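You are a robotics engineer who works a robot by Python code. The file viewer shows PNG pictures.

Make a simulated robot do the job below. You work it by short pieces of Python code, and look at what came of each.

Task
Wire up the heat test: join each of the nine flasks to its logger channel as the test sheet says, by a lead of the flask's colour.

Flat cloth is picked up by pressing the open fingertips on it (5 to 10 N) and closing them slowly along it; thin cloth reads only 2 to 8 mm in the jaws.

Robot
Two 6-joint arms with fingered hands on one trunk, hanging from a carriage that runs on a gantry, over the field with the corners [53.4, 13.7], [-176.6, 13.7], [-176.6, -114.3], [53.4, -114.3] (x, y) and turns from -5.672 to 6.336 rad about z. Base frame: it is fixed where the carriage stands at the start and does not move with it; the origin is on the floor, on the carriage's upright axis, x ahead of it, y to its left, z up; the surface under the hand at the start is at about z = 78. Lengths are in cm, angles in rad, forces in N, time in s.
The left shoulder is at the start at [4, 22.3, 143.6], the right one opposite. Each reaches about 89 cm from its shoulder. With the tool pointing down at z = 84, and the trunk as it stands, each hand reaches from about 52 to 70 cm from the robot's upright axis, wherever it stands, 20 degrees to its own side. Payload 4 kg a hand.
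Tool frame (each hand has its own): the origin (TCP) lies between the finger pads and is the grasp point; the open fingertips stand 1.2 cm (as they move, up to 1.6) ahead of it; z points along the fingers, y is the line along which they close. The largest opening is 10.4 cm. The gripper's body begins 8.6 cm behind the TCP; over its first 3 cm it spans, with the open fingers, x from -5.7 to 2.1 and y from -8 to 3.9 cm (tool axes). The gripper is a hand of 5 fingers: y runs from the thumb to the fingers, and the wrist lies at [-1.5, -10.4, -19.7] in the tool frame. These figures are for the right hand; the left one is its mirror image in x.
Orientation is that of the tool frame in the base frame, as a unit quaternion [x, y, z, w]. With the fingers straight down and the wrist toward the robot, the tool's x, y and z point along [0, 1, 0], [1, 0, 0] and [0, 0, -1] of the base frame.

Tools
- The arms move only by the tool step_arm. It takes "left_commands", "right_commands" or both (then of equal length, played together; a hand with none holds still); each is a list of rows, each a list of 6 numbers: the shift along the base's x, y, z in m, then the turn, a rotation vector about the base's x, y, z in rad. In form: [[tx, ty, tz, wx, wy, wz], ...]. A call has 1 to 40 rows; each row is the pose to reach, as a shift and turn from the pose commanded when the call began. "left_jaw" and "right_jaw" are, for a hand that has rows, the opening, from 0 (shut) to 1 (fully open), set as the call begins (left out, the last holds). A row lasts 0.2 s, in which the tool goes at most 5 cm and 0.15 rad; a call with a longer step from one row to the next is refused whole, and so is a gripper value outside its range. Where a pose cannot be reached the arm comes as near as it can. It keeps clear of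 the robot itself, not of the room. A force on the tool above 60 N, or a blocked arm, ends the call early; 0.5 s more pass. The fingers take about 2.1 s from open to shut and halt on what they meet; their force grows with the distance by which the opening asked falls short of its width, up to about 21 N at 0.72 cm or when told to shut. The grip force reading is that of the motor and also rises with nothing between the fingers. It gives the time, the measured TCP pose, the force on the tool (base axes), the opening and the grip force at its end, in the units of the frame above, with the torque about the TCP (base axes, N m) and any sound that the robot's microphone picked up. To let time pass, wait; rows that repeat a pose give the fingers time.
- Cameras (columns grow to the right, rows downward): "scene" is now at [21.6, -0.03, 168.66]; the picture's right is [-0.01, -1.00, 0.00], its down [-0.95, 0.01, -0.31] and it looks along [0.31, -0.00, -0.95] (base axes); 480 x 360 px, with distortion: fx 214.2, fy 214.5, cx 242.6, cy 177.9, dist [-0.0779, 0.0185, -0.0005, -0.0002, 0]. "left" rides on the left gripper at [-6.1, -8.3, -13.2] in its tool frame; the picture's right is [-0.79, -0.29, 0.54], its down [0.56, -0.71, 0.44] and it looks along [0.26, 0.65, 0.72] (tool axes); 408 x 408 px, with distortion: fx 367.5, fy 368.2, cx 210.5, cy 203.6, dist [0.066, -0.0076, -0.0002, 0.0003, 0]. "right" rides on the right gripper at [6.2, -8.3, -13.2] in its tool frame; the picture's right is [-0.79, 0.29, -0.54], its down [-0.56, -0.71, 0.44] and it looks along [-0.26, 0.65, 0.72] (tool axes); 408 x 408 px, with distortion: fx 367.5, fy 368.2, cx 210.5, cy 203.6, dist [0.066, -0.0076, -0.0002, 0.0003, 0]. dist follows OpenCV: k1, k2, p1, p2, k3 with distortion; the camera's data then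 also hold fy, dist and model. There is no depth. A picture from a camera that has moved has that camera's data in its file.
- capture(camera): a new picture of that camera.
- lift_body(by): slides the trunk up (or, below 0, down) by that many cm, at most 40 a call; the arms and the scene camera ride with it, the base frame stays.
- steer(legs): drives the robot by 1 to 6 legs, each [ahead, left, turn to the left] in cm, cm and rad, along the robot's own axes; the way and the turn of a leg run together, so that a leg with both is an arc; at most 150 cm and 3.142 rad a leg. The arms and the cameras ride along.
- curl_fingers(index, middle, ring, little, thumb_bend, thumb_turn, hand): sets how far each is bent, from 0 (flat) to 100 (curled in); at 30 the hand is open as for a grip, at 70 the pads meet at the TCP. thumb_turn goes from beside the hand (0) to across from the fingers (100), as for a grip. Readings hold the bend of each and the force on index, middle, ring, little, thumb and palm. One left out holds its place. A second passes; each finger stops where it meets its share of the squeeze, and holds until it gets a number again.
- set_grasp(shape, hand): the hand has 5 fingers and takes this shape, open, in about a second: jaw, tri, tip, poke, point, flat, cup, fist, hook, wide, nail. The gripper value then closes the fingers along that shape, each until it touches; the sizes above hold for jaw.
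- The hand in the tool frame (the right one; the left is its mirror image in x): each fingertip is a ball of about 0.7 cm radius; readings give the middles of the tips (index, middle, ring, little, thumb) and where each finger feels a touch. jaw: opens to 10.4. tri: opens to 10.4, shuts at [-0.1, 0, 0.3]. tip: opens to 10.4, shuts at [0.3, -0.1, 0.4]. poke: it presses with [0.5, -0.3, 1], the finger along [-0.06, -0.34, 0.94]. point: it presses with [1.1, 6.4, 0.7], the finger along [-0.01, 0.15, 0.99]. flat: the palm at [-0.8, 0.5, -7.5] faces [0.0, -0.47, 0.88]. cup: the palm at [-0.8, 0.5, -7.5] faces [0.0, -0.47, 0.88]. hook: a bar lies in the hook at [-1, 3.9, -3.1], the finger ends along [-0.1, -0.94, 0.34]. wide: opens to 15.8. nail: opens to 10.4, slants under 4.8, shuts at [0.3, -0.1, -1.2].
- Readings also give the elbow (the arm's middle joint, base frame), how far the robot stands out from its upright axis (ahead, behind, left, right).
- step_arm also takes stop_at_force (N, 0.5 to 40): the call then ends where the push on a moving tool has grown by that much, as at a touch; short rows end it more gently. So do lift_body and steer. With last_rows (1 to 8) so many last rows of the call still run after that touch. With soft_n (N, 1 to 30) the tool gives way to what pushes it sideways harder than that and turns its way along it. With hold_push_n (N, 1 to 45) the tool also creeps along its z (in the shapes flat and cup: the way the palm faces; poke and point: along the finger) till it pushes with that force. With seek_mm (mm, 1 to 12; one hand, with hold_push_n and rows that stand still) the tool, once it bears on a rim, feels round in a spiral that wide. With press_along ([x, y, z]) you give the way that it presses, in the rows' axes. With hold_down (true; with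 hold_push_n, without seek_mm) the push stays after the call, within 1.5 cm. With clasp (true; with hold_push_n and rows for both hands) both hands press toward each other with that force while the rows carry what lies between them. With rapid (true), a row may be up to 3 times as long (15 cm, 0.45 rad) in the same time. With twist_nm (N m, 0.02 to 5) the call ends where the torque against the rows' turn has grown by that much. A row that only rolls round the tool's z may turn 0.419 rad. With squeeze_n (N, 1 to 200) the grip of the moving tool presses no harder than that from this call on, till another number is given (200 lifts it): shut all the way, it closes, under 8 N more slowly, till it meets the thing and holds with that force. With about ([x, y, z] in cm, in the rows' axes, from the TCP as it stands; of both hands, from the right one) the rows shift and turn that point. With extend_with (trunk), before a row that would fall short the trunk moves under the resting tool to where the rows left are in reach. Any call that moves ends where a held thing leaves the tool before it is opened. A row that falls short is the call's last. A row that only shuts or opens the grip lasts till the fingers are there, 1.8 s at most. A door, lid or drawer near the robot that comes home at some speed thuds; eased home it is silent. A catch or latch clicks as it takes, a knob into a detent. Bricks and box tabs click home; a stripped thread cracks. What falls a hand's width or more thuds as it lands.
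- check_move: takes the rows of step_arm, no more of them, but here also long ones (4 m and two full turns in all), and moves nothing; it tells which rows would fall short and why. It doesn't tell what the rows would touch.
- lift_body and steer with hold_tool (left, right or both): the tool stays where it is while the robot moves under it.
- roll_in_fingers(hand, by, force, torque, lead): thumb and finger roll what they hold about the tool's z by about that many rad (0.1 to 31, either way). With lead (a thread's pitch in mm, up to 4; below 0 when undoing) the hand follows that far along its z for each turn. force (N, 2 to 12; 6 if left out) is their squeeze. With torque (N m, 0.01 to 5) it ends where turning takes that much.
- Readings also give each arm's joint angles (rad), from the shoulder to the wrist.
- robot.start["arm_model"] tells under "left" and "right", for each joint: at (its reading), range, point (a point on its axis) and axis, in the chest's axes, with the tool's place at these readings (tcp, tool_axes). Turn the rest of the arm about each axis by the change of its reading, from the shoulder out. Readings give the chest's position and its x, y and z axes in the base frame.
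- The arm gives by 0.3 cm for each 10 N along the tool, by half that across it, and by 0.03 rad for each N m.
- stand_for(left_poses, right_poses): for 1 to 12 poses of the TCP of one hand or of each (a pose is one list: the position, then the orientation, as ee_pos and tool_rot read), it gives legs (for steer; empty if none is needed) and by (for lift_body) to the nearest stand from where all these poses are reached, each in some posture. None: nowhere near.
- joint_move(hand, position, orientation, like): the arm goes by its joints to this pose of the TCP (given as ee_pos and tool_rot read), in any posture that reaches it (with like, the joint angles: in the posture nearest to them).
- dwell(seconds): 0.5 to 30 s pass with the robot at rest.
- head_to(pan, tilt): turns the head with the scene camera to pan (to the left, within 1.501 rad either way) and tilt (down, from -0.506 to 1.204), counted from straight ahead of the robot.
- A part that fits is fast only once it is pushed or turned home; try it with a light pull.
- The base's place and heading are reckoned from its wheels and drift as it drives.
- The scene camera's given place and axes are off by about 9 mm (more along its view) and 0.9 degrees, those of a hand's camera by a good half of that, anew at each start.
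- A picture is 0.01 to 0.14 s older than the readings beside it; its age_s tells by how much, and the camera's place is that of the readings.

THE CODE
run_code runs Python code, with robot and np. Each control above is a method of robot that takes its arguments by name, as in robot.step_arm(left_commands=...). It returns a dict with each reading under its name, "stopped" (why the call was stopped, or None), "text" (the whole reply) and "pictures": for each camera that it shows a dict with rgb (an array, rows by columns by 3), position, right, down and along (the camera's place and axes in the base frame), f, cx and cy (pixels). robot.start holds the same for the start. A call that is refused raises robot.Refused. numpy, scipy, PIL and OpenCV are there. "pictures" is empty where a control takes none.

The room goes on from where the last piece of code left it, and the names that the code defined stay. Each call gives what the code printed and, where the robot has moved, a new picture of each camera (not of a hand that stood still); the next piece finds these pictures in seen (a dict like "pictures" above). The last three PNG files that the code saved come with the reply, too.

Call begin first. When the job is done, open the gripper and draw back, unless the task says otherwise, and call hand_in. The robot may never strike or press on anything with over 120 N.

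Request:
begin()

```text
The code runs in /workdir/runs/start0.
time_s: 0.0
left_ee_pos: [52.0, 20.8, 124.01]
left_tool_rot: [0.707, 0.707, 0.001, 0.002]
left_force: [0.0, 0.2, 0.4]
left_ft_torque: [0.02, 0.01, 0.0]
left_width: 10.39
left_finger_force: 0.1
left_shape: jaw
left_bend: [30.0, 30.0, 30.0, 30.0, 30.0, 98.0]
left_finger forces: [0.1, 0.0, 0.0, 0.0, 0.0, 0.0]
left_fingertips: [[-1.15, 5.85, 0.32], [0.95, 5.95, 0.39], [3.14, 5.89, -0.03], [5.52, 5.47, -1.74], [0.01, -5.92, 0.18]]
left_joint angles: [0.613, 0.281, 0.0, 2.068, -2.827, 2.011, -2.993]
left_elbow: [25.74, 32.02, 117.99]
right_ee_pos: [49.06, -21.08, 115.79]
right_tool_rot: [0.707, 0.707, 0.001, 0.0]
right_force: [0.4, 0.1, -0.2]
right_ft_torque: [0.01, 0.0, -0.01]
right_width: 10.38
right_finger_force: 0.1
right_shape: jaw
right_bend: [30.0, 30.0, 30.0, 30.0, 30.0, 98.0]
right_finger forces: [0.0, 0.0, 0.1, 0.0, 0.1, 0.0]
right_fingertips: [[1.16, 5.78, 0.28], [-0.94, 6.0, 0.38], [-3.11, 5.89, 0.07], [-5.5, 5.49, -1.71], [-0.04, -5.95, 0.19]]
right_joint angles: [0.353, 0.323, 0.0, 2.14, -2.824, 1.817, -2.964]
right_elbow: [18.16, -33.3, 114.32]
trunk travel left (down, up): [-60.9, 19.1]
robot x, y, heading: [-0.12, -0.1, 0.005]
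stands out: [59.6, 9.4, 38.0, 39.6]
chest position: [0.04, -0.02, 143.55]
chest axes: [[1.0, 0.0, 0.0], [0.0, 1.0, 0.0], [0.0, 0.0, 1.0]]
head pan, tilt: [-0.005, 1.251]
at 0 s; pictures: scene, right, left
```

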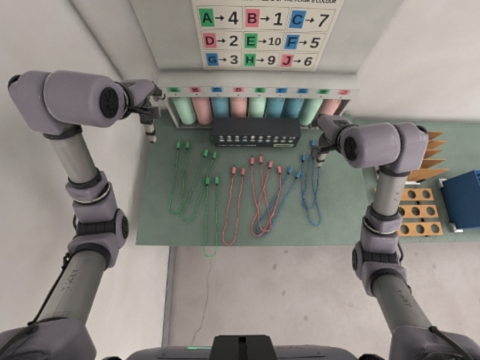

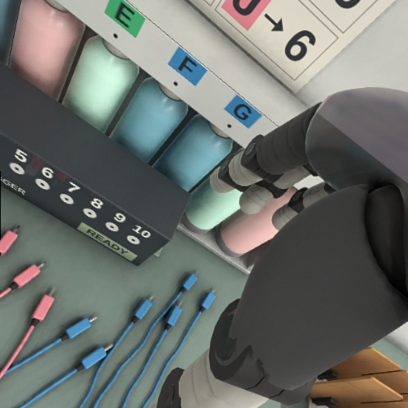

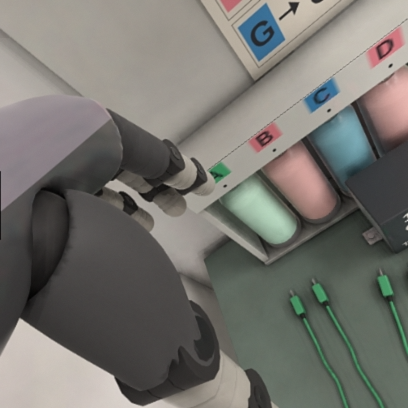

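```python
import numpy as np, cv2, os
from PIL import Image
print(robot.start.keys())
print(robot.start['text'])
print(robot.start['arm_model'])
P=robot.start['pictures']
for k,v in P.items():
    print(k,{kk:vv for kk,vv in v.items() if kk!='rgb'})
def save(img,name,scale=2,box=None):
    a=img['rgb'] if isinstance(img,dict) else img
    if box is not None:
        a=a[box[1]:box[3],box[0]:box[2]]
    a=cv2.resize(np.ascontiguousarray(a),None,fx=scale,fy=scale,interpolation=cv2.INTER_CUBIC)
    Image.fromarray(a).save(name)
save(P['scene'],'s.png',5,(130,0,380,270))
save(P['right'],'r.png',2.5)
save(P['left'],'l.png',2.5)
print(os.listdir('.'))
```

```text
dict_keys(['stopped', 'text', 'time_s', 'left_ee_pos', 'left_tool_rot', 'left_force', 'left_ft_torque', 'left_width', 'left_finger_force', 'left_shape', 'left_bend', 'left_finger forces', 'left_fingertips', 'left_joint angles', 'left_elbow', 'right_ee_pos', 'right_tool_rot', 'right_force', 'right_ft_torque', 'right_width', 'right_finger_force', 'right_shape', 'right_bend', 'right_finger forces', 'right_fingertips', 'right_joint angles', 'right_elbow', 'trunk travel left (down, up)', 'robot x, y, heading', 'stands out', 'chest position', 'chest axes', 'head pan, tilt', 'pictures', 'arm_model'])
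time_s: 0.0
left_ee_pos: [52.0, 20.8, 124.01]
left_tool_rot: [0.707, 0.707, 0.001, 0.002]
left_force: [0.0, 0.2, 0.4]
left_ft_torque: [0.02, 0.01, 0.0]
left_width: 10.39
left_finger_force: 0.1
left_shape: jaw
left_bend: [30.0, 30.0, 30.0, 30.0, 30.0, 98.0]
left_finger forces: [0.1, 0.0, 0.0, 0.0, 0.0, 0.0]
left_fingertips: [[-1.15, 5.85, 0.32], [0.95, 5.95, 0.39], [3.14, 5.89, -0.03], [5.52, 5.47, -1.74], [0.01, -5.92, 0.18]]
left_joint angles: [0.613, 0.281, 0.0, 2.068, -2.827, 2.011, -2.993]
left_elbow: [25.74, 32.02, 117.99]
right_ee_pos: [49.06, -21.08, 115.79]
right_tool_rot: [0.707, 0.707, 0.001, 0.0]
right_force: [0.4, 0.1, -0.2]
right_ft_torque: [0.01, 0.0, -0.01]
right_width: 10.38
right_finger_force: 0.1
right_shape: jaw
right_bend: [30.0, 30.0, 30.0, 30.0, 30.0, 98.0]
right_finger forces: [0.0, 0.0, 0.1, 0.0, 0.1, 0.0]
right_fingertips: [[1.16, 5.78, 0.28], [-0.94, 6.0, 0.38], [-3.11, 5.89, 0.07], [-5.5, 5.49, -1.71], [-0.04, -5.95, 0.19]]
right_joint angles: [0.353, 0.323, 0.0, 2.14, -2.824, 1.817, -2.964]
right_elbow: [18.16, -33.3, 114.32]
trunk travel left (down, up): [-60.9, 19.1]
robot x, y, heading: [-0.12, -0.1, 0.005]
stands out: [59.6, 9.4, 38.0, 39.6]
chest position: [0.04, -0.02, 143.55]
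chest axes: [[1.0, 0.0, 0.0], [0.0, 1.0, 0.0], [0.0, 0.0, 1.0]]
head pan, tilt: [-0.005, 1.251]
{'left': {'at': [0.61209, 0.28047, 0.0, 2.06856, -2.82813, 2.00992, -2.99359], 'range': [[-1.15192, 2.96706], [-0.40143, 2.56563], [0.0, 0.0], [0.03491, 2.51327], [-2.86234, 2.86234], [-2.00713, 2.00713], [-3.00197, 3.00197]], 'point': [[4.0, 15.24, 0.0], [4.0, 22.3, 0.0], [9.7, 25.16, -8.12], [25.48, 31.82, -25.33], [32.63, 31.25, -17.89], [41.46, 22.29, 0.06], [44.78, 22.28, -4.32]], 'axis': [[0.0, -1.0, 0.0], [0.8185, 0.0, 0.5745], [0.0, 0.0, 0.0], [0.159, -0.9609, -0.2265], [-0.4556, 0.1321, -0.8803], [0.1189, 0.9891, 0.0869], [-0.6048, 0.0027, 0.7964]], 'slides': [False, False, False, False, False, False, False], 'tcp': [51.97, 20.73, -19.62], 'tool_axes': [[0.0015, 1.0, -0.0022], [1.0, -0.0015, 0.0037], [0.0037, -0.0022, -1.0]]}, 'right': {'at': [0.35325, 0.32236, 0.0, 2.13942, -2.82307, 1.81724, -2.96357], 'range': [[-1.15192, 2.96706], [-0.40143, 2.56563], [0.0, 0.0], [0.03491, 2.51327], [-2.86234, 2.86234], [-2.00713, 2.00713], [-3.00197, 3.00197]], 'point': [[4.0, -15.23, 0.0], [4.0, -22.3, 0.0], [7.39, -25.57, -9.19], [18.13, -33.2, -29.57], [26.57, -32.32, -23.66], [38.58, -22.58, -8.14], [41.9, -22.58, -12.52]], 'axis': [[0.0, -1.0, 0.0], [-0.9382, 0.0, -0.346], [0.0, 0.0, 0.0], [-0.1096, -0.9485, 0.2973], [0.6138, 0.1706, 0.7708], [-0.1407, 0.9844, -0.1059], [0.6036, 0.0005, -0.7973]], 'slides': [False, False, False, False, False, False, False], 'tcp': [49.07, -21.07, -27.84], 'tool_axes': [[0.0005, 1.0, 0.001], [1.0, -0.0005, 0.0022], [0.0022, 0.001, -1.0]]}}
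scene {'position': array([ 2.1600e+01, -3.0000e-02,  1.6866e+02]), 'right': array([-0.0056, -1.    ,  0.    ]), 'down': array([-0.9495,  0.0053, -0.3138]), 'along': array([ 0.3138, -0.0018, -0.9495]), 'f': 214.2, 'cx': 242.6, 'cy': 177.9, 'fy': 214.5, 'dist': array([-0.0779,  0.0185, -0.0005, -0.0002,  0.    ]), 'model': 'radial', 'age_s': 0.045}
right {'position': array([ 40.77, -14.91, 129.07]), 'right': array([ 0.2871, -0.7891,  0.543 ]), 'down': array([-0.7049, -0.5579, -0.4379]), 'along': array([ 0.6486, -0.257 , -0.7164]), 'f': 367.5, 'cx': 210.5, 'cy': 203.6, 'fy': 368.2, 'dist': array([ 0.066 , -0.0076, -0.0002,  0.0003,  0.    ]), 'model': 'radial', 'age_s': 0.019}
left {'position': array([ 43.78,  14.56, 137.04]), 'right': array([-0.2878, -0.7898, -0.5417]), 'down': array([-0.7045,  0.5577, -0.439 ]), 'along': array([ 0.6488,  0.2553, -0.7169]), 'f': 367.5, 'cx': 210.5, 'cy': 203.6, 'fy': 368.2, 'dist': array([ 0.066 , -0.0076, -0.0002,  0.0003,  0.    ]), 'model': 'radial', 'age_s': 0.042}
['now.json', '.link', 'r.png', '.new', '.mark', 's.png', '.shown', 'l.png', 'printed.txt', 'pics']
at 0 s; pictures: s.png, r.png, l.png
```

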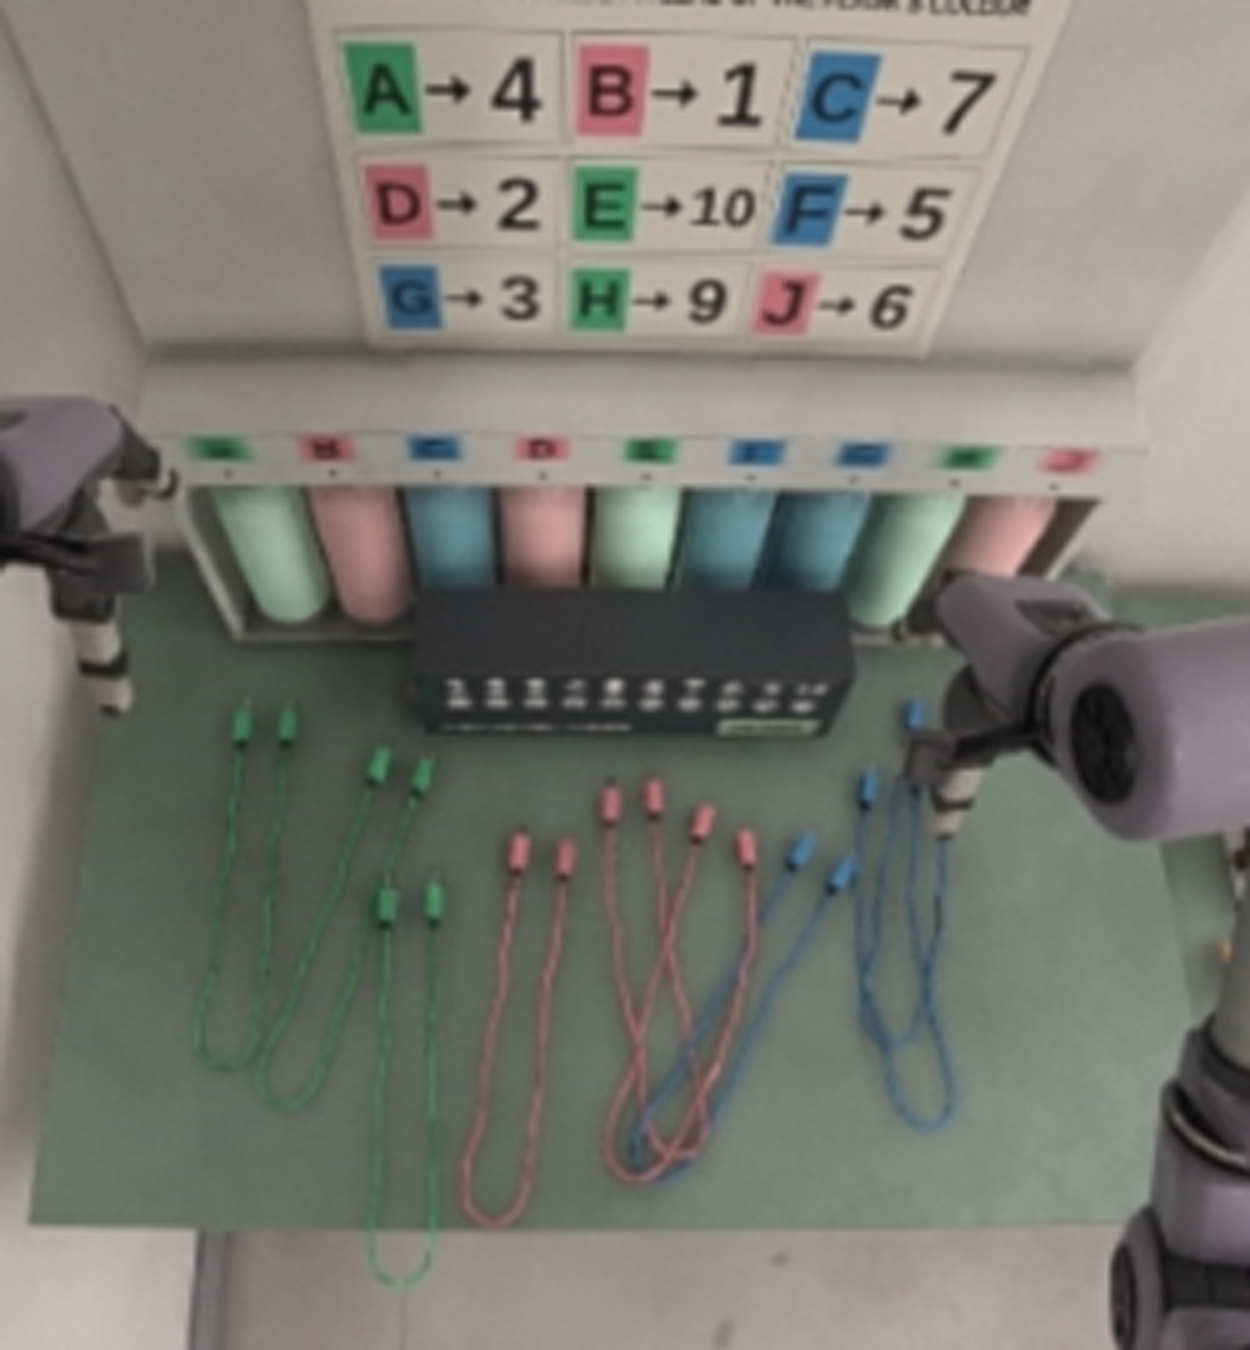

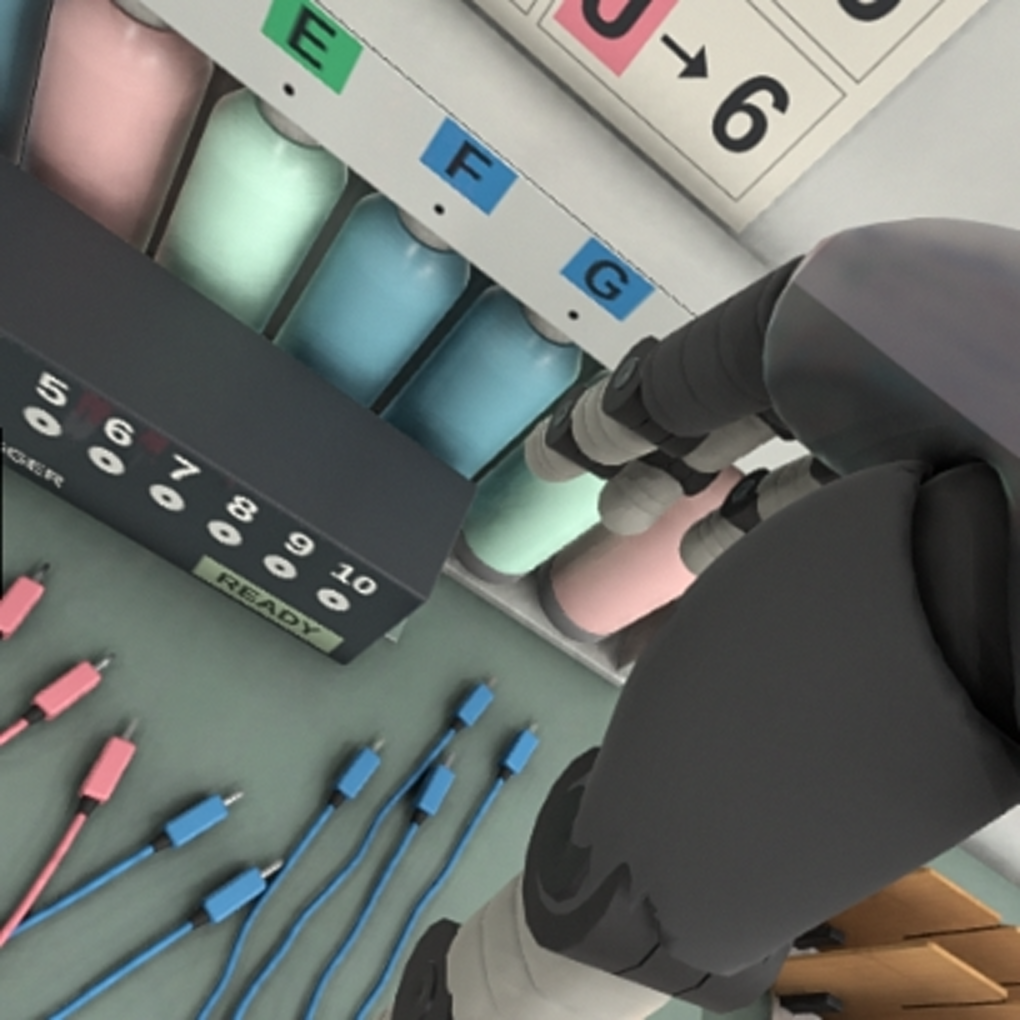

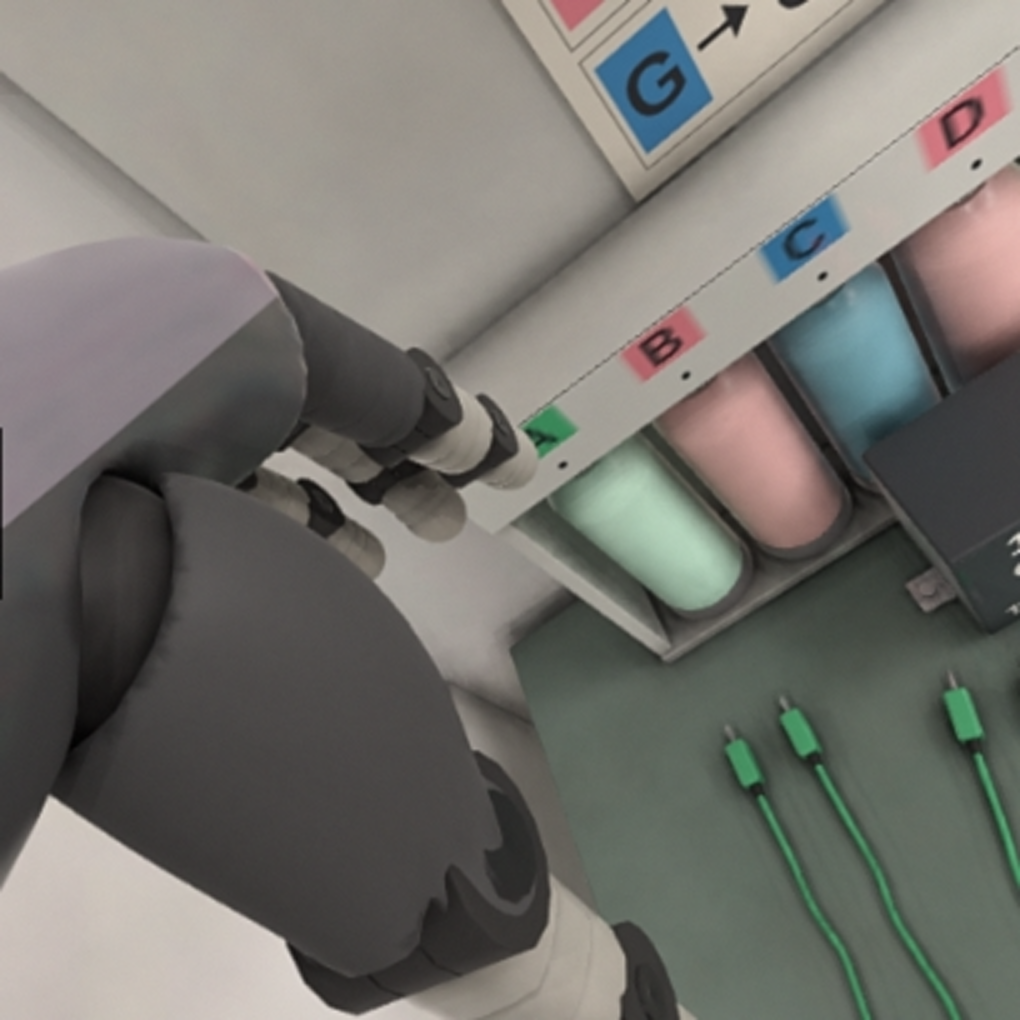

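```python
import time
from scipy.spatial.transform import Rotation as Rot
S0=dict(P)
r=robot.head_to(pan=0,tilt=0.65)
print(r['text'])
c=robot.capture(camera='scene')
print(c.keys(), c['text'])
S1=c['pictures']['scene']
save(S1,'s.png',2.7)
```

```text
time_s: 1.4
left_ee_pos: [52.0, 20.8, 124.01]
left_tool_rot: [0.707, 0.707, 0.001, 0.002]
left_force: [0.1, 0.0, 0.6]
left_ft_torque: [-0.01, 0.03, -0.03]
left_width: 10.39
left_finger_force: 0.1
left_shape: jaw
left_bend: [30.0, 30.0, 30.0, 30.0, 30.0, 98.0]
left_finger forces: [0.0, 0.0, 0.0, 0.0, 0.0, 0.1]
left_fingertips: [[-1.15, 5.85, 0.32], [0.95, 5.95, 0.39], [3.14, 5.89, -0.03], [5.52, 5.47, -1.74], [0.01, -5.92, 0.18]]
left_joint angles: [0.613, 0.281, 0.0, 2.068, -2.827, 2.011, -2.993]
left_elbow: [25.74, 32.02, 117.99]
right_ee_pos: [49.06, -21.08, 115.79]
right_tool_rot: [0.707, 0.707, 0.001, 0.0]
right_force: [-0.6, -0.2, 0.5]
right_ft_torque: [-0.01, -0.03, 0.0]
right_width: 10.38
right_finger_force: 0.1
right_shape: jaw
right_bend: [30.0, 30.0, 30.0, 30.0, 30.0, 98.0]
right_finger forces: [0.0, 0.0, 0.1, 0.0, 0.1, 0.0]
right_fingertips: [[1.16, 5.78, 0.28], [-0.94, 6.0, 0.38], [-3.11, 5.89, 0.07], [-5.5, 5.49, -1.71], [-0.04, -5.95, 0.19]]
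right_joint angles: [0.353, 0.323, 0.0, 2.14, -2.824, 1.817, -2.964]
right_elbow: [18.16, -33.3, 114.32]
trunk travel left (down, up): [-60.9, 19.1]
robot x, y, heading: [-0.12, -0.1, 0.005]
stands out: [59.6, 9.4, 38.0, 39.6]
chest position: [0.04, -0.02, 143.55]
chest axes: [[1.0, 0.0, 0.0], [0.0, 1.0, 0.0], [0.0, 0.0, 1.0]]
head pan, tilt: [0.002, 0.648]
dict_keys(['stopped', 'text', 'taken', 'pictures']) taken
at 1 s; pictures: scene, s.png
```

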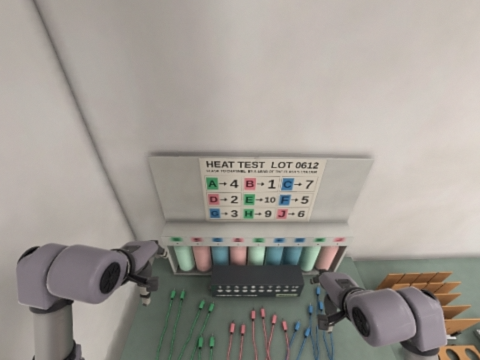

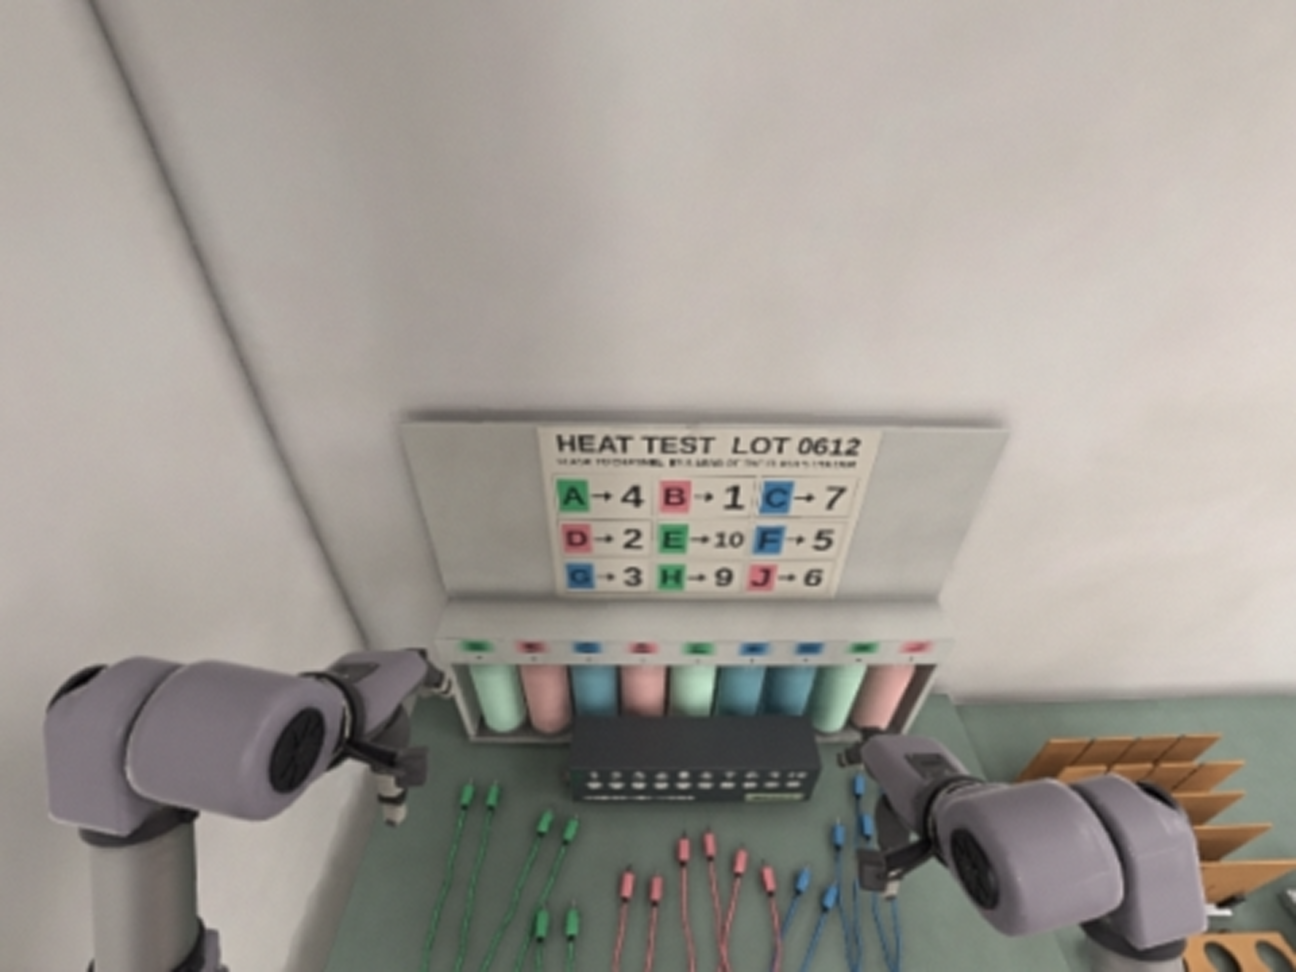

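```python
lib=r'''
import numpy as np, cv2, time, pickle
from PIL import Image
from scipy.spatial.transform import Rotation as Rot
from scipy.optimize import least_squares
np.set_printoptions(precision=3,suppress=True,linewidth=160)
def Kof(c): return np.array([[c['f'],0,c['cx']],[0,c.get('fy',c['f']),c['cy']],[0,0,1.]])
def Rof(c):
    M=np.array([c['right'],c['down'],c['along']],float).T
    u,s,vt=np.linalg.svd(M); return u@vt
def ray(c,uv):
    p=cv2.undistortPointsIter(np.array([[uv]],float),Kof(c),np.array(c['dist'],float),None,None,(3,50,1e-9))[0,0]
    d=Rof(c)@np.array([p[0],p[1],1]); return np.array(c['position'],float),d/np.linalg.norm(d)
def proj(c,X):
    X=np.atleast_2d(np.array(X,float))
    Y=(X-c['position'])@Rof(c)
    uv,_=cv2.projectPoints(Y,np.zeros(3),np.zeros(3),Kof(c),np.array(c['dist'],float))
    return uv[:,0,:].squeeze()
def tri(obs):
    A=np.zeros((3,3));b=np.zeros(3)
    rs=[ray(c,uv) for c,uv in obs]
    for o,d in rs:
        M=np.eye(3)-np.outer(d,d);A+=M;b+=M@o
    X=np.linalg.solve(A,b)
    return X,[round(float(np.linalg.norm(np.cross(X-o,d))),2) for o,d in rs]
def onplane(c,uv,p0,n=(0,0,1)):
    o,d=ray(c,uv); n=np.array(n,float)
    if np.isscalar(p0): p0=n*p0
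    return o+d*((np.array(p0)-o)@n)/(d@n)
def save(img,name,scale=2,box=None):
    a=img['rgb'] if isinstance(img,dict) else img
    if box is not None:
        a=a[box[1]:box[3],box[0]:box[2]]
    a=cv2.resize(np.ascontiguousarray(a),None,fx=scale,fy=scale,interpolation=cv2.INTER_CUBIC)
    Image.fromarray(a).save(name)
'''
open('lib0.py','w').write(lib); exec(lib)
def sp(x,y): return (130+(x+.5)/5-.5,(y+.5)/5-.5)
def hp(x,y,s=2.5): return ((x+.5)/s-.5,(y+.5)/s-.5)
s,R_,L_=S0['scene'],S0['right'],S0['left']
print('E',tri([(s,sp(646,477)),(R_,hp(289,89))]))
print('F',tri([(s,sp(751,478)),(R_,hp(439,209))]))
print('G',tri([(s,sp(854,480)),(R_,hp(573,315))]))
print('A',tri([(s,sp(229,473)),(L_,hp(563,465))]))
print('B',tri([(s,sp(333,473)),(L_,hp(686,375))]))
print('C',tri([(s,sp(438,474)),(L_,hp(823,276))]))
print('D',tri([(s,sp(542,475)),(L_,hp(977,164))]))
print('5',tri([(s,sp(614,702)),(R_,hp(42,421))]))
print('10',tri([(s,sp(803,705)),(R_,hp(333,600))]))
print('plug g1',tri([(s,sp(242,725)),(L_,hp(743,764))]))
print('plug g2',tri([(s,sp(288,724)),(L_,hp(800,733))]))
print('plug r',tri([(s,sp(746,848)),(R_,hp(109,768))]))
print('plug b',tri([(s,sp(801,853)),(R_,hp(196,821))]))
print('logger top front right',tri([(s,sp(855,676)),(R_,hp(429,598))]))
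print('logger top back right',tri([(s,sp(847,594)),(R_,hp(474,485))]))
print('logger bot front right',tri([(s,sp(829,736)),(R_,hp(346,664))]))
print('logger top back left',tri([(s,sp(417,590)),(L_,hp(866,452))]))
print('logger bot front left',tri([(s,sp(427,732)),(L_,hp(990,632))]))
for n,p in dict(tl=(30,1223),tr=(1115,1228),loop1=(400,1285),loop2=(495,1222),bl=(1100,575)).items(): print(n,onplane(s,sp(*p),78))
```

```text
E (array([ 77.042,  -6.741, 102.044]), [0.31, 0.31])
F (array([ 76.499, -14.702, 102.533]), [0.31, 0.31])
G (array([ 75.648, -22.326, 103.294]), [0.29, 0.29])
A (array([ 73.638,  23.529, 105.93 ]), [0.6, 0.6])
B (array([ 74.033,  16.307, 105.437]), [0.41, 0.41])
C (array([ 74.747,   8.902, 104.529]), [0.26, 0.26])
D (array([ 75.062,   1.332, 104.117]), [0.14, 0.14])
5 (array([68.529, -4.776, 81.884]), [0.15, 0.15])
10 (array([ 69.869, -22.925,  79.31 ]), [0.47, 0.47])
plug g1 (array([61.99 , 25.619, 91.017]), [0.51, 0.51])
plug g2 (array([62.363, 22.248, 90.183]), [0.32, 0.32])
plug r (array([ 58.556, -18.066,  70.121]), [0.01, 0.01])
plug b (array([ 59.637, -24.643,  65.504]), [0.11, 0.11])
logger top front right (array([ 66.549, -25.051,  90.324]), [0.62, 0.62])
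logger top back right (array([ 73.055, -24.323,  92.318]), [0.4, 0.4])
logger bot front right (array([ 69.852, -26.833,  73.079]), [0.55, 0.55])
logger top back left (array([70.811, 11.424, 96.125]), [0.04, 0.04])
logger bot front left (array([64.089, 11.561, 85.175]), [0.31, 0.31])
tl [22.911 44.274 78.   ]
tr [ 21.968 -45.609  78.   ]
loop1 [18.354 13.25  78.   ]
loop2 [23.261  5.662 78.   ]
bl [ 85.062 -54.761  78.   ]
at 1 s; pictures: none, as the robot has not moved
```

```python
AM=robot.start['arm_model']
lib=r'''
IDX=[0,1,3,4,5,6]
class Arm:
    def __init__(s,m):
        s.at=np.array(m['at'])[IDX]; s.rng=np.array(m['range'])[IDX]
        s.pt=np.array(m['point'])[IDX]; s.ax=np.array(m['axis'])[IDX]; s.ax/=np.linalg.norm(s.ax,axis=1)[:,None]
        s.tcp=np.array(m['tcp']); M=np.array(m['tool_axes']).T; u,_,vt=np.linalg.svd(M); s.R0=u@vt
        s.K=[np.array([[0,-a[2],a[1]],[a[2],0,-a[0]],[-a[1],a[0],0]]) for a in s.ax]; s.K2=[k@k for k in s.K]
    def fk(s,q,full=False):
        R=np.eye(3);t=np.zeros(3);pts=[];axs=[]
        for i in range(6):
            pts.append(R@s.pt[i]+t);axs.append(R@s.ax[i])
            d=q[i]-s.at[i]; Ri=np.eye(3)+np.sin(d)*s.K[i]+(1-np.cos(d))*s.K2[i]
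            t=t+R@(s.pt[i]-Ri@s.pt[i]); R=R@Ri
        p=R@s.tcp+t; Rt=R@s.R0
        return (p,Rt,np.array(pts),np.array(axs)) if full else (p,Rt)
    def ik(s,p,R,q0,n=60):
        q=np.array(q0,float)
        for it in range(n):
            pp,RR,pts,axs=s.fk(q,True)
            e=np.r_[p-pp,20*cv2.Rodrigues(R@RR.T)[0].ravel()]
            if np.linalg.norm(e)<1e-2: break
            J=np.vstack([np.cross(axs,pp-pts).T,20*axs.T])
            dq=J.T@np.linalg.solve(J@J.T+np.eye(6)*0.5,e)
            m=np.abs(dq).max()
            if m>0.4: dq*=0.4/m
            q=np.clip(q+dq,s.rng[:,0],s.rng[:,1])
        return q,np.linalg.norm(e)
    def margin(s,q): return float(np.minimum(q-s.rng[:,0],s.rng[:,1]-q).min())
    def ikall(s,p,R,N=25,seed=0):
        rs=np.random.RandomState(seed);out=[]
        for k in range(N):
            q,e=s.ik(p,R,rs.uniform(s.rng[:,0],s.rng[:,1]))
            if e<0.05 and not any(np.abs(q-o).max()<0.1 for o in out): out.append(q)
        return sorted(out,key=lambda q:-s.margin(q))
ARM={h:Arm(AM[h]) for h in ('left','right')}
def Rx(a): return Rot.from_euler('x',a,degrees=True).as_matrix()
def Ry(a): return Rot.from_euler('y',a,degrees=True).as_matrix()
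def Rz(a): return Rot.from_euler('z',a,degrees=True).as_matrix()
def Rgrip(h,tilt=0,yaw=0,roll=0):
    # index side forward(+x), fingers tilt forward by tilt; 
    if h=='right': B=np.array([[1,0,0],[0,-1,0],[0,0,-1]],float).T
    else: B=np.array([[-1,0,0],[0,1,0],[0,0,-1]],float).T
    return Rz(yaw)@Rx(roll)@Ry(-tilt)@B
def q7(q): return [float(q[0]),float(q[1]),0.0]+[float(x) for x in q[2:]]
'''
open('lib1.py','w').write(lib); exec(lib)
ch=np.array([0.04,-0.02,143.55])
for h in ('right','left'):
    A=ARM[h]; q=np.array(robot.start[h+'_joint angles'])[IDX]
    p,R,pts,axs=A.fk(q,True); print(h,p+ch,(pts-p)@R, axs@R)
h='right';A=ARM[h]
for tilt in (0,30,45,60):
  for p in ([55,-10,79],[64,-5,83],[72,-5,104]):
    for dz in (0,-15):
        sols=A.ikall(np.array(p)-ch-[0,0,dz],Rgrip(h,tilt),12)
        print(tilt,p,dz,[(np.round(q,2).tolist(),round(A.margin(q),2)) for q in sols])
```

```text
right [ 49.113 -21.13  115.714] [[  5.827 -44.998 -27.97 ]
 [ -1.243 -44.991 -27.966]
 [-12.137 -30.947   1.647]
 [-11.249 -22.492  -4.241]
 [ -1.496 -10.446 -19.725]
 [ -1.498  -7.136 -15.337]] [[-1.     0.001  0.   ]
 [-0.001 -0.939  0.343]
 [-0.949 -0.108 -0.298]
 [ 0.171  0.616 -0.769]
 [ 0.984 -0.141  0.106]
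 [ 0.     0.602  0.799]]
left [ 52.002  20.718 123.951] [[ -5.621 -47.897 -19.721]
 [  1.439 -47.908 -19.739]
 [ 11.074 -26.495   5.603]
 [ 10.496 -19.325  -1.817]
 [  1.501 -10.439 -19.722]
 [  1.506  -7.136 -15.33 ]] [[-1.     0.001  0.003]
 [-0.     0.82  -0.573]
 [-0.96   0.16   0.23 ]
 [ 0.134 -0.458  0.879]
 [ 0.989  0.118 -0.089]
 [ 0.    -0.602 -0.799]]
0 [55, -10, 79] 0 []
0 [55, -10, 79] -15 []
0 [64, -5, 83] 0 []
0 [64, -5, 83] -15 []
0 [72, -5, 104] 0 []
0 [72, -5, 104] -15 []
30 [55, -10, 79] 0 []
30 [55, -10, 79] -15 []
30 [64, -5, 83] 0 []
30 [64, -5, 83] -15 []
30 [72, -5, 104] 0 []
30 [72, -5, 104] -15 []
45 [55, -10, 79] 0 []
45 [55, -10, 79] -15 []
45 [64, -5, 83] 0 []
45 [64, -5, 83] -15 []
45 [72, -5, 104] 0 []
45 [72, -5, 104] -15 []
60 [55, -10, 79] 0 []
60 [55, -10, 79] -15 []
60 [64, -5, 83] 0 []
60 [64, -5, 83] -15 []
60 [72, -5, 104] 0 []
60 [72, -5, 104] -15 []
at 1 s; pictures: none, as the robot has not moved
```

```python
A=ARM['right']
R=Rot.from_quat(robot.start['right_tool_rot']).as_matrix()
t=time.time()
print([np.round(q,2) for q in A.ikall(np.array(robot.start['right_ee_pos'])-ch,R,20)],time.time()-t)
for h in ('right','left'):
  for tilt in (0,30,45):
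    R=Rgrip(h,tilt)
    poses=[list(p)+list(Rot.from_matrix(R).as_quat()) for p in ([55,-10,79],[64,-5,83],[72,-5,104])]
    try:
        r=robot.stand_for(**{h+'_poses':[[float(x) for x in p] for p in poses]})
        print(h,tilt,r['text'])
    except Exception as e: print(h,tilt,e)
print(os.cpu_count())
```

```text
[array([ 0.35, -0.3 ,  2.15, -0.29, -1.83, -0.16]), array([ 0.35,  0.32,  2.14, -2.82,  1.82, -2.96])] 0.39266538619995117
right 0 legs: [[0.0, 0.0, 1.047]]
by: -10.0
right 30 legs: [[7.5, 7.5, 0.0], [0.0, 0.0, 0.262]]
by: -10.0
right 45 legs: [[7.5, 7.5, 0.0], [0.0, 0.0, 0.262]]
by: -10.0
left 0 legs: [[15.0, -37.5, 0.0]]
by: -10.0
left 30 legs: [[7.5, -15.0, 0.0], [0.0, 0.0, -0.524]]
by: -10.0
left 45 legs: [[7.5, -37.5, 0.0]]
by: -10.0
2
at 1 s; pictures: scene
```

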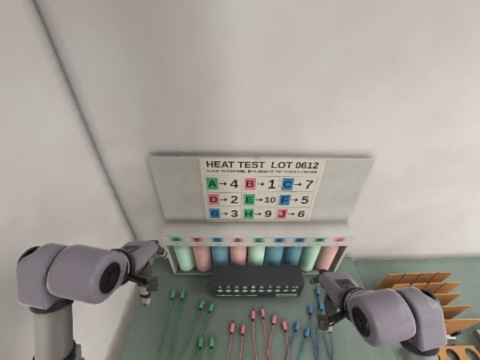

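```python
Z6=[0,0,0,0,0,0]
def fr(r,h='right'): print(r[h+'_shape'],r[h+'_width'],r[h+'_bend'],r[h+'_fingertips'])
r=robot.set_grasp(shape='tip',hand='right');fr(r)
for j in (0.4,0.25,0.15,0.0):
    r=robot.step_arm(right_commands=[Z6]*3,right_jaw=j);fr(r)
    if j==0.15: save(r['pictures']['right'],'a.png',2)
r=robot.step_arm(right_commands=[Z6]*3,right_jaw=1)
r=robot.set_grasp(shape='nail',hand='right');fr(r)
for j in (0.4,0.3,0.25,0.2,0.0,0.15):
    r=robot.step_arm(right_commands=[Z6]*3,right_jaw=j);fr(r)
    if j==0.15: save(r['pictures']['right'],'b.png',2)
print(r['text'])
```

```text
tip 9.9 [32.0, 90.0, 93.0, 92.0, 30.0, 98.0] [[1.13, 5.76, 0.37], [-0.97, -0.27, -4.23], [-2.56, -0.72, -5.14], [-4.24, -0.98, -5.59], [-0.04, -5.95, 0.19]]
tip 4.08 [55.0, 93.0, 95.0, 96.0, 54.0, 100.0] [[0.78, 2.63, 0.42], [-0.94, -0.41, -4.63], [-2.54, -0.66, -5.59], [-4.23, -0.84, -6.17], [0.06, -2.87, 0.26]]
tip 2.55 [60.0, 93.0, 95.0, 96.0, 60.0, 100.0] [[0.63, 1.86, 0.45], [-1.03, -0.3, -4.7], [-2.62, -0.86, -5.57], [-4.23, -0.84, -6.17], [-0.04, -1.98, 0.33]]
tip 1.36 [64.0, 93.0, 95.0, 96.0, 65.0, 100.0] [[0.71, 1.45, 0.41], [-1.06, -0.45, -4.69], [-2.57, -0.7, -5.45], [-4.19, -1.06, -6.19], [-0.02, -1.6, 0.29]]
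Traceback (most recent call last):
  File "code6", line 7, in <module>
    if j==0.15: save(r['pictures']['right'],'a.png',2)
                     ~~~~~~~~~~~~~^^^^^^^^^
KeyError: 'right'
at 7 s; pictures: scene, right
```

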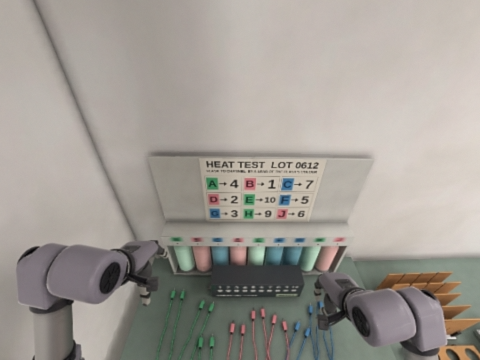

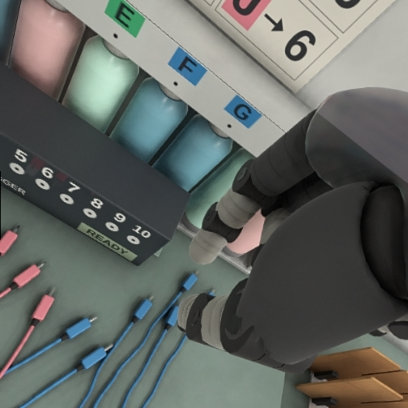

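```python
def cap(n): return robot.capture(camera=n)['pictures'][n]
save(cap('right'),'a.png',2)
r=robot.step_arm(right_commands=[Z6]*3,right_jaw=0);fr(r)
r=robot.step_arm(right_commands=[Z6]*3,right_jaw=1)
r=robot.set_grasp(shape='nail',hand='right');fr(r)
for j in (0.4,0.3,0.25,0.2,0.0,0.15):
    r=robot.step_arm(right_commands=[Z6]*6,right_jaw=j);fr(r)
    if j==0.15: save(cap('right'),'b.png',2)
print(r['text'])
```

```text
tip 0.01 [75.0, 96.0, 99.0, 100.0, 73.0, 100.0] [[0.5, -0.91, -0.14], [-1.04, -0.36, -5.15], [-2.58, -0.75, -6.08], [-4.16, -1.03, -6.63], [-0.45, 0.6, -0.25]]
nail 9.31 [32.0, 93.0, 95.0, 96.0, 34.0, 98.0] [[1.1, 5.71, 0.33], [-1.03, -0.49, -4.72], [-2.65, -0.69, -5.5], [-4.2, -1.03, -6.16], [0.04, -5.88, 0.17]]
nail 4.01 [64.0, 93.0, 95.0, 96.0, 43.0, 100.0] [[0.74, 2.71, -1.21], [-1.03, -0.49, -4.72], [-2.65, -0.69, -5.5], [-4.2, -1.03, -6.16], [0.02, -2.81, -1.28]]
nail 3.06 [70.0, 93.0, 95.0, 96.0, 50.0, 100.0] [[0.77, 2.15, -1.24], [-1.03, -0.49, -4.72], [-2.65, -0.81, -5.57], [-4.2, -1.03, -6.16], [0.01, -2.35, -1.25]]
nail 2.54 [71.0, 93.0, 95.0, 96.0, 50.0, 100.0] [[0.79, 1.83, -1.29], [-1.03, -0.49, -4.72], [-2.65, -0.81, -5.57], [-4.2, -1.03, -6.16], [0.13, -2.16, -1.38]]
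nail 1.9 [72.0, 93.0, 95.0, 96.0, 50.0, 100.0] [[0.65, 1.54, -1.17], [-1.03, -0.49, -4.72], [-2.55, -0.73, -5.54], [-4.2, -1.03, -6.16], [0.14, -1.96, -1.38]]
nail 0.0 [77.0, 99.0, 100.0, 100.0, 57.0, 100.0] [[0.57, 0.12, -1.32], [-1.02, -0.32, -5.73], [-2.66, -0.66, -6.43], [-4.26, -0.89, -6.84], [-0.27, -0.39, -1.5]]
nail 1.6 [73.0, 93.0, 95.0, 96.0, 50.0, 100.0] [[0.82, 1.39, -1.16], [-1.0, -0.38, -4.73], [-2.62, -0.74, -5.53], [-4.21, -0.97, -6.15], [-0.01, -1.7, -1.2]]
time_s: 27.4
left_ee_pos: [52.0, 20.8, 124.01]
left_tool_rot: [0.707, 0.707, 0.001, 0.002]
left_force: [-0.7, 0.1, -0.9]
left_mean force: [0.14, 0.01, 0.04]
left_ft_torque: [0.03, 0.01, -0.02]
left_width: 10.39
left_finger_force: 0.1
left_shape: jaw
left_bend: [30.0, 30.0, 30.0, 30.0, 30.0, 98.0]
left_finger forces: [0.0, 0.0, 0.1, 0.0, 0.0, 0.0]
left_fingertips: [[-1.15, 5.85, 0.32], [0.95, 5.95, 0.39], [3.14, 5.89, -0.03], [5.52, 5.47, -1.74], [0.01, -5.92, 0.18]]
left_joint angles: [0.613, 0.281, 0.0, 2.068, -2.827, 2.011, -2.993]
left_elbow: [25.74, 32.02, 117.99]
right_ee_pos: [49.06, -21.08, 115.79]
right_tool_rot: [0.707, 0.707, 0.001, 0.0]
right_force: [0.1, 1.6, 0.6]
right_mean force: [-0.07, 0.02, -0.06]
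right_ft_torque: [0.01, 0.02, -0.01]
right_width: 1.6
right_finger_force: 0.0
right_shape: nail
right_bend: [73.0, 93.0, 95.0, 96.0, 50.0, 100.0]
right_finger forces: [0.0, 0.0, 0.0, 0.0, 0.0, 0.1]
right_fingertips: [[0.82, 1.39, -1.16], [-1.0, -0.38, -4.73], [-2.62, -0.74, -5.53], [-4.21, -0.97, -6.15], [-0.01, -1.7, -1.2]]
right_joint angles: [0.353, 0.323, 0.0, 2.14, -2.824, 1.817, -2.964]
right_elbow: [18.16, -33.3, 114.32]
right joints allow a turn about the tool's z of: [0.0, 0.0]
trunk travel left (down, up): [-60.9, 19.1]
robot x, y, heading: [-0.12, -0.1, 0.005]
stands out: [59.6, 9.4, 38.0, 39.6]
chest position: [0.04, -0.02, 143.55]
chest axes: [[1.0, 0.0, 0.0], [0.0, 1.0, 0.0], [0.0, 0.0, 1.0]]
head pan, tilt: [0.002, 0.648]
at 27 s; pictures: scene, a.png, b.png
```

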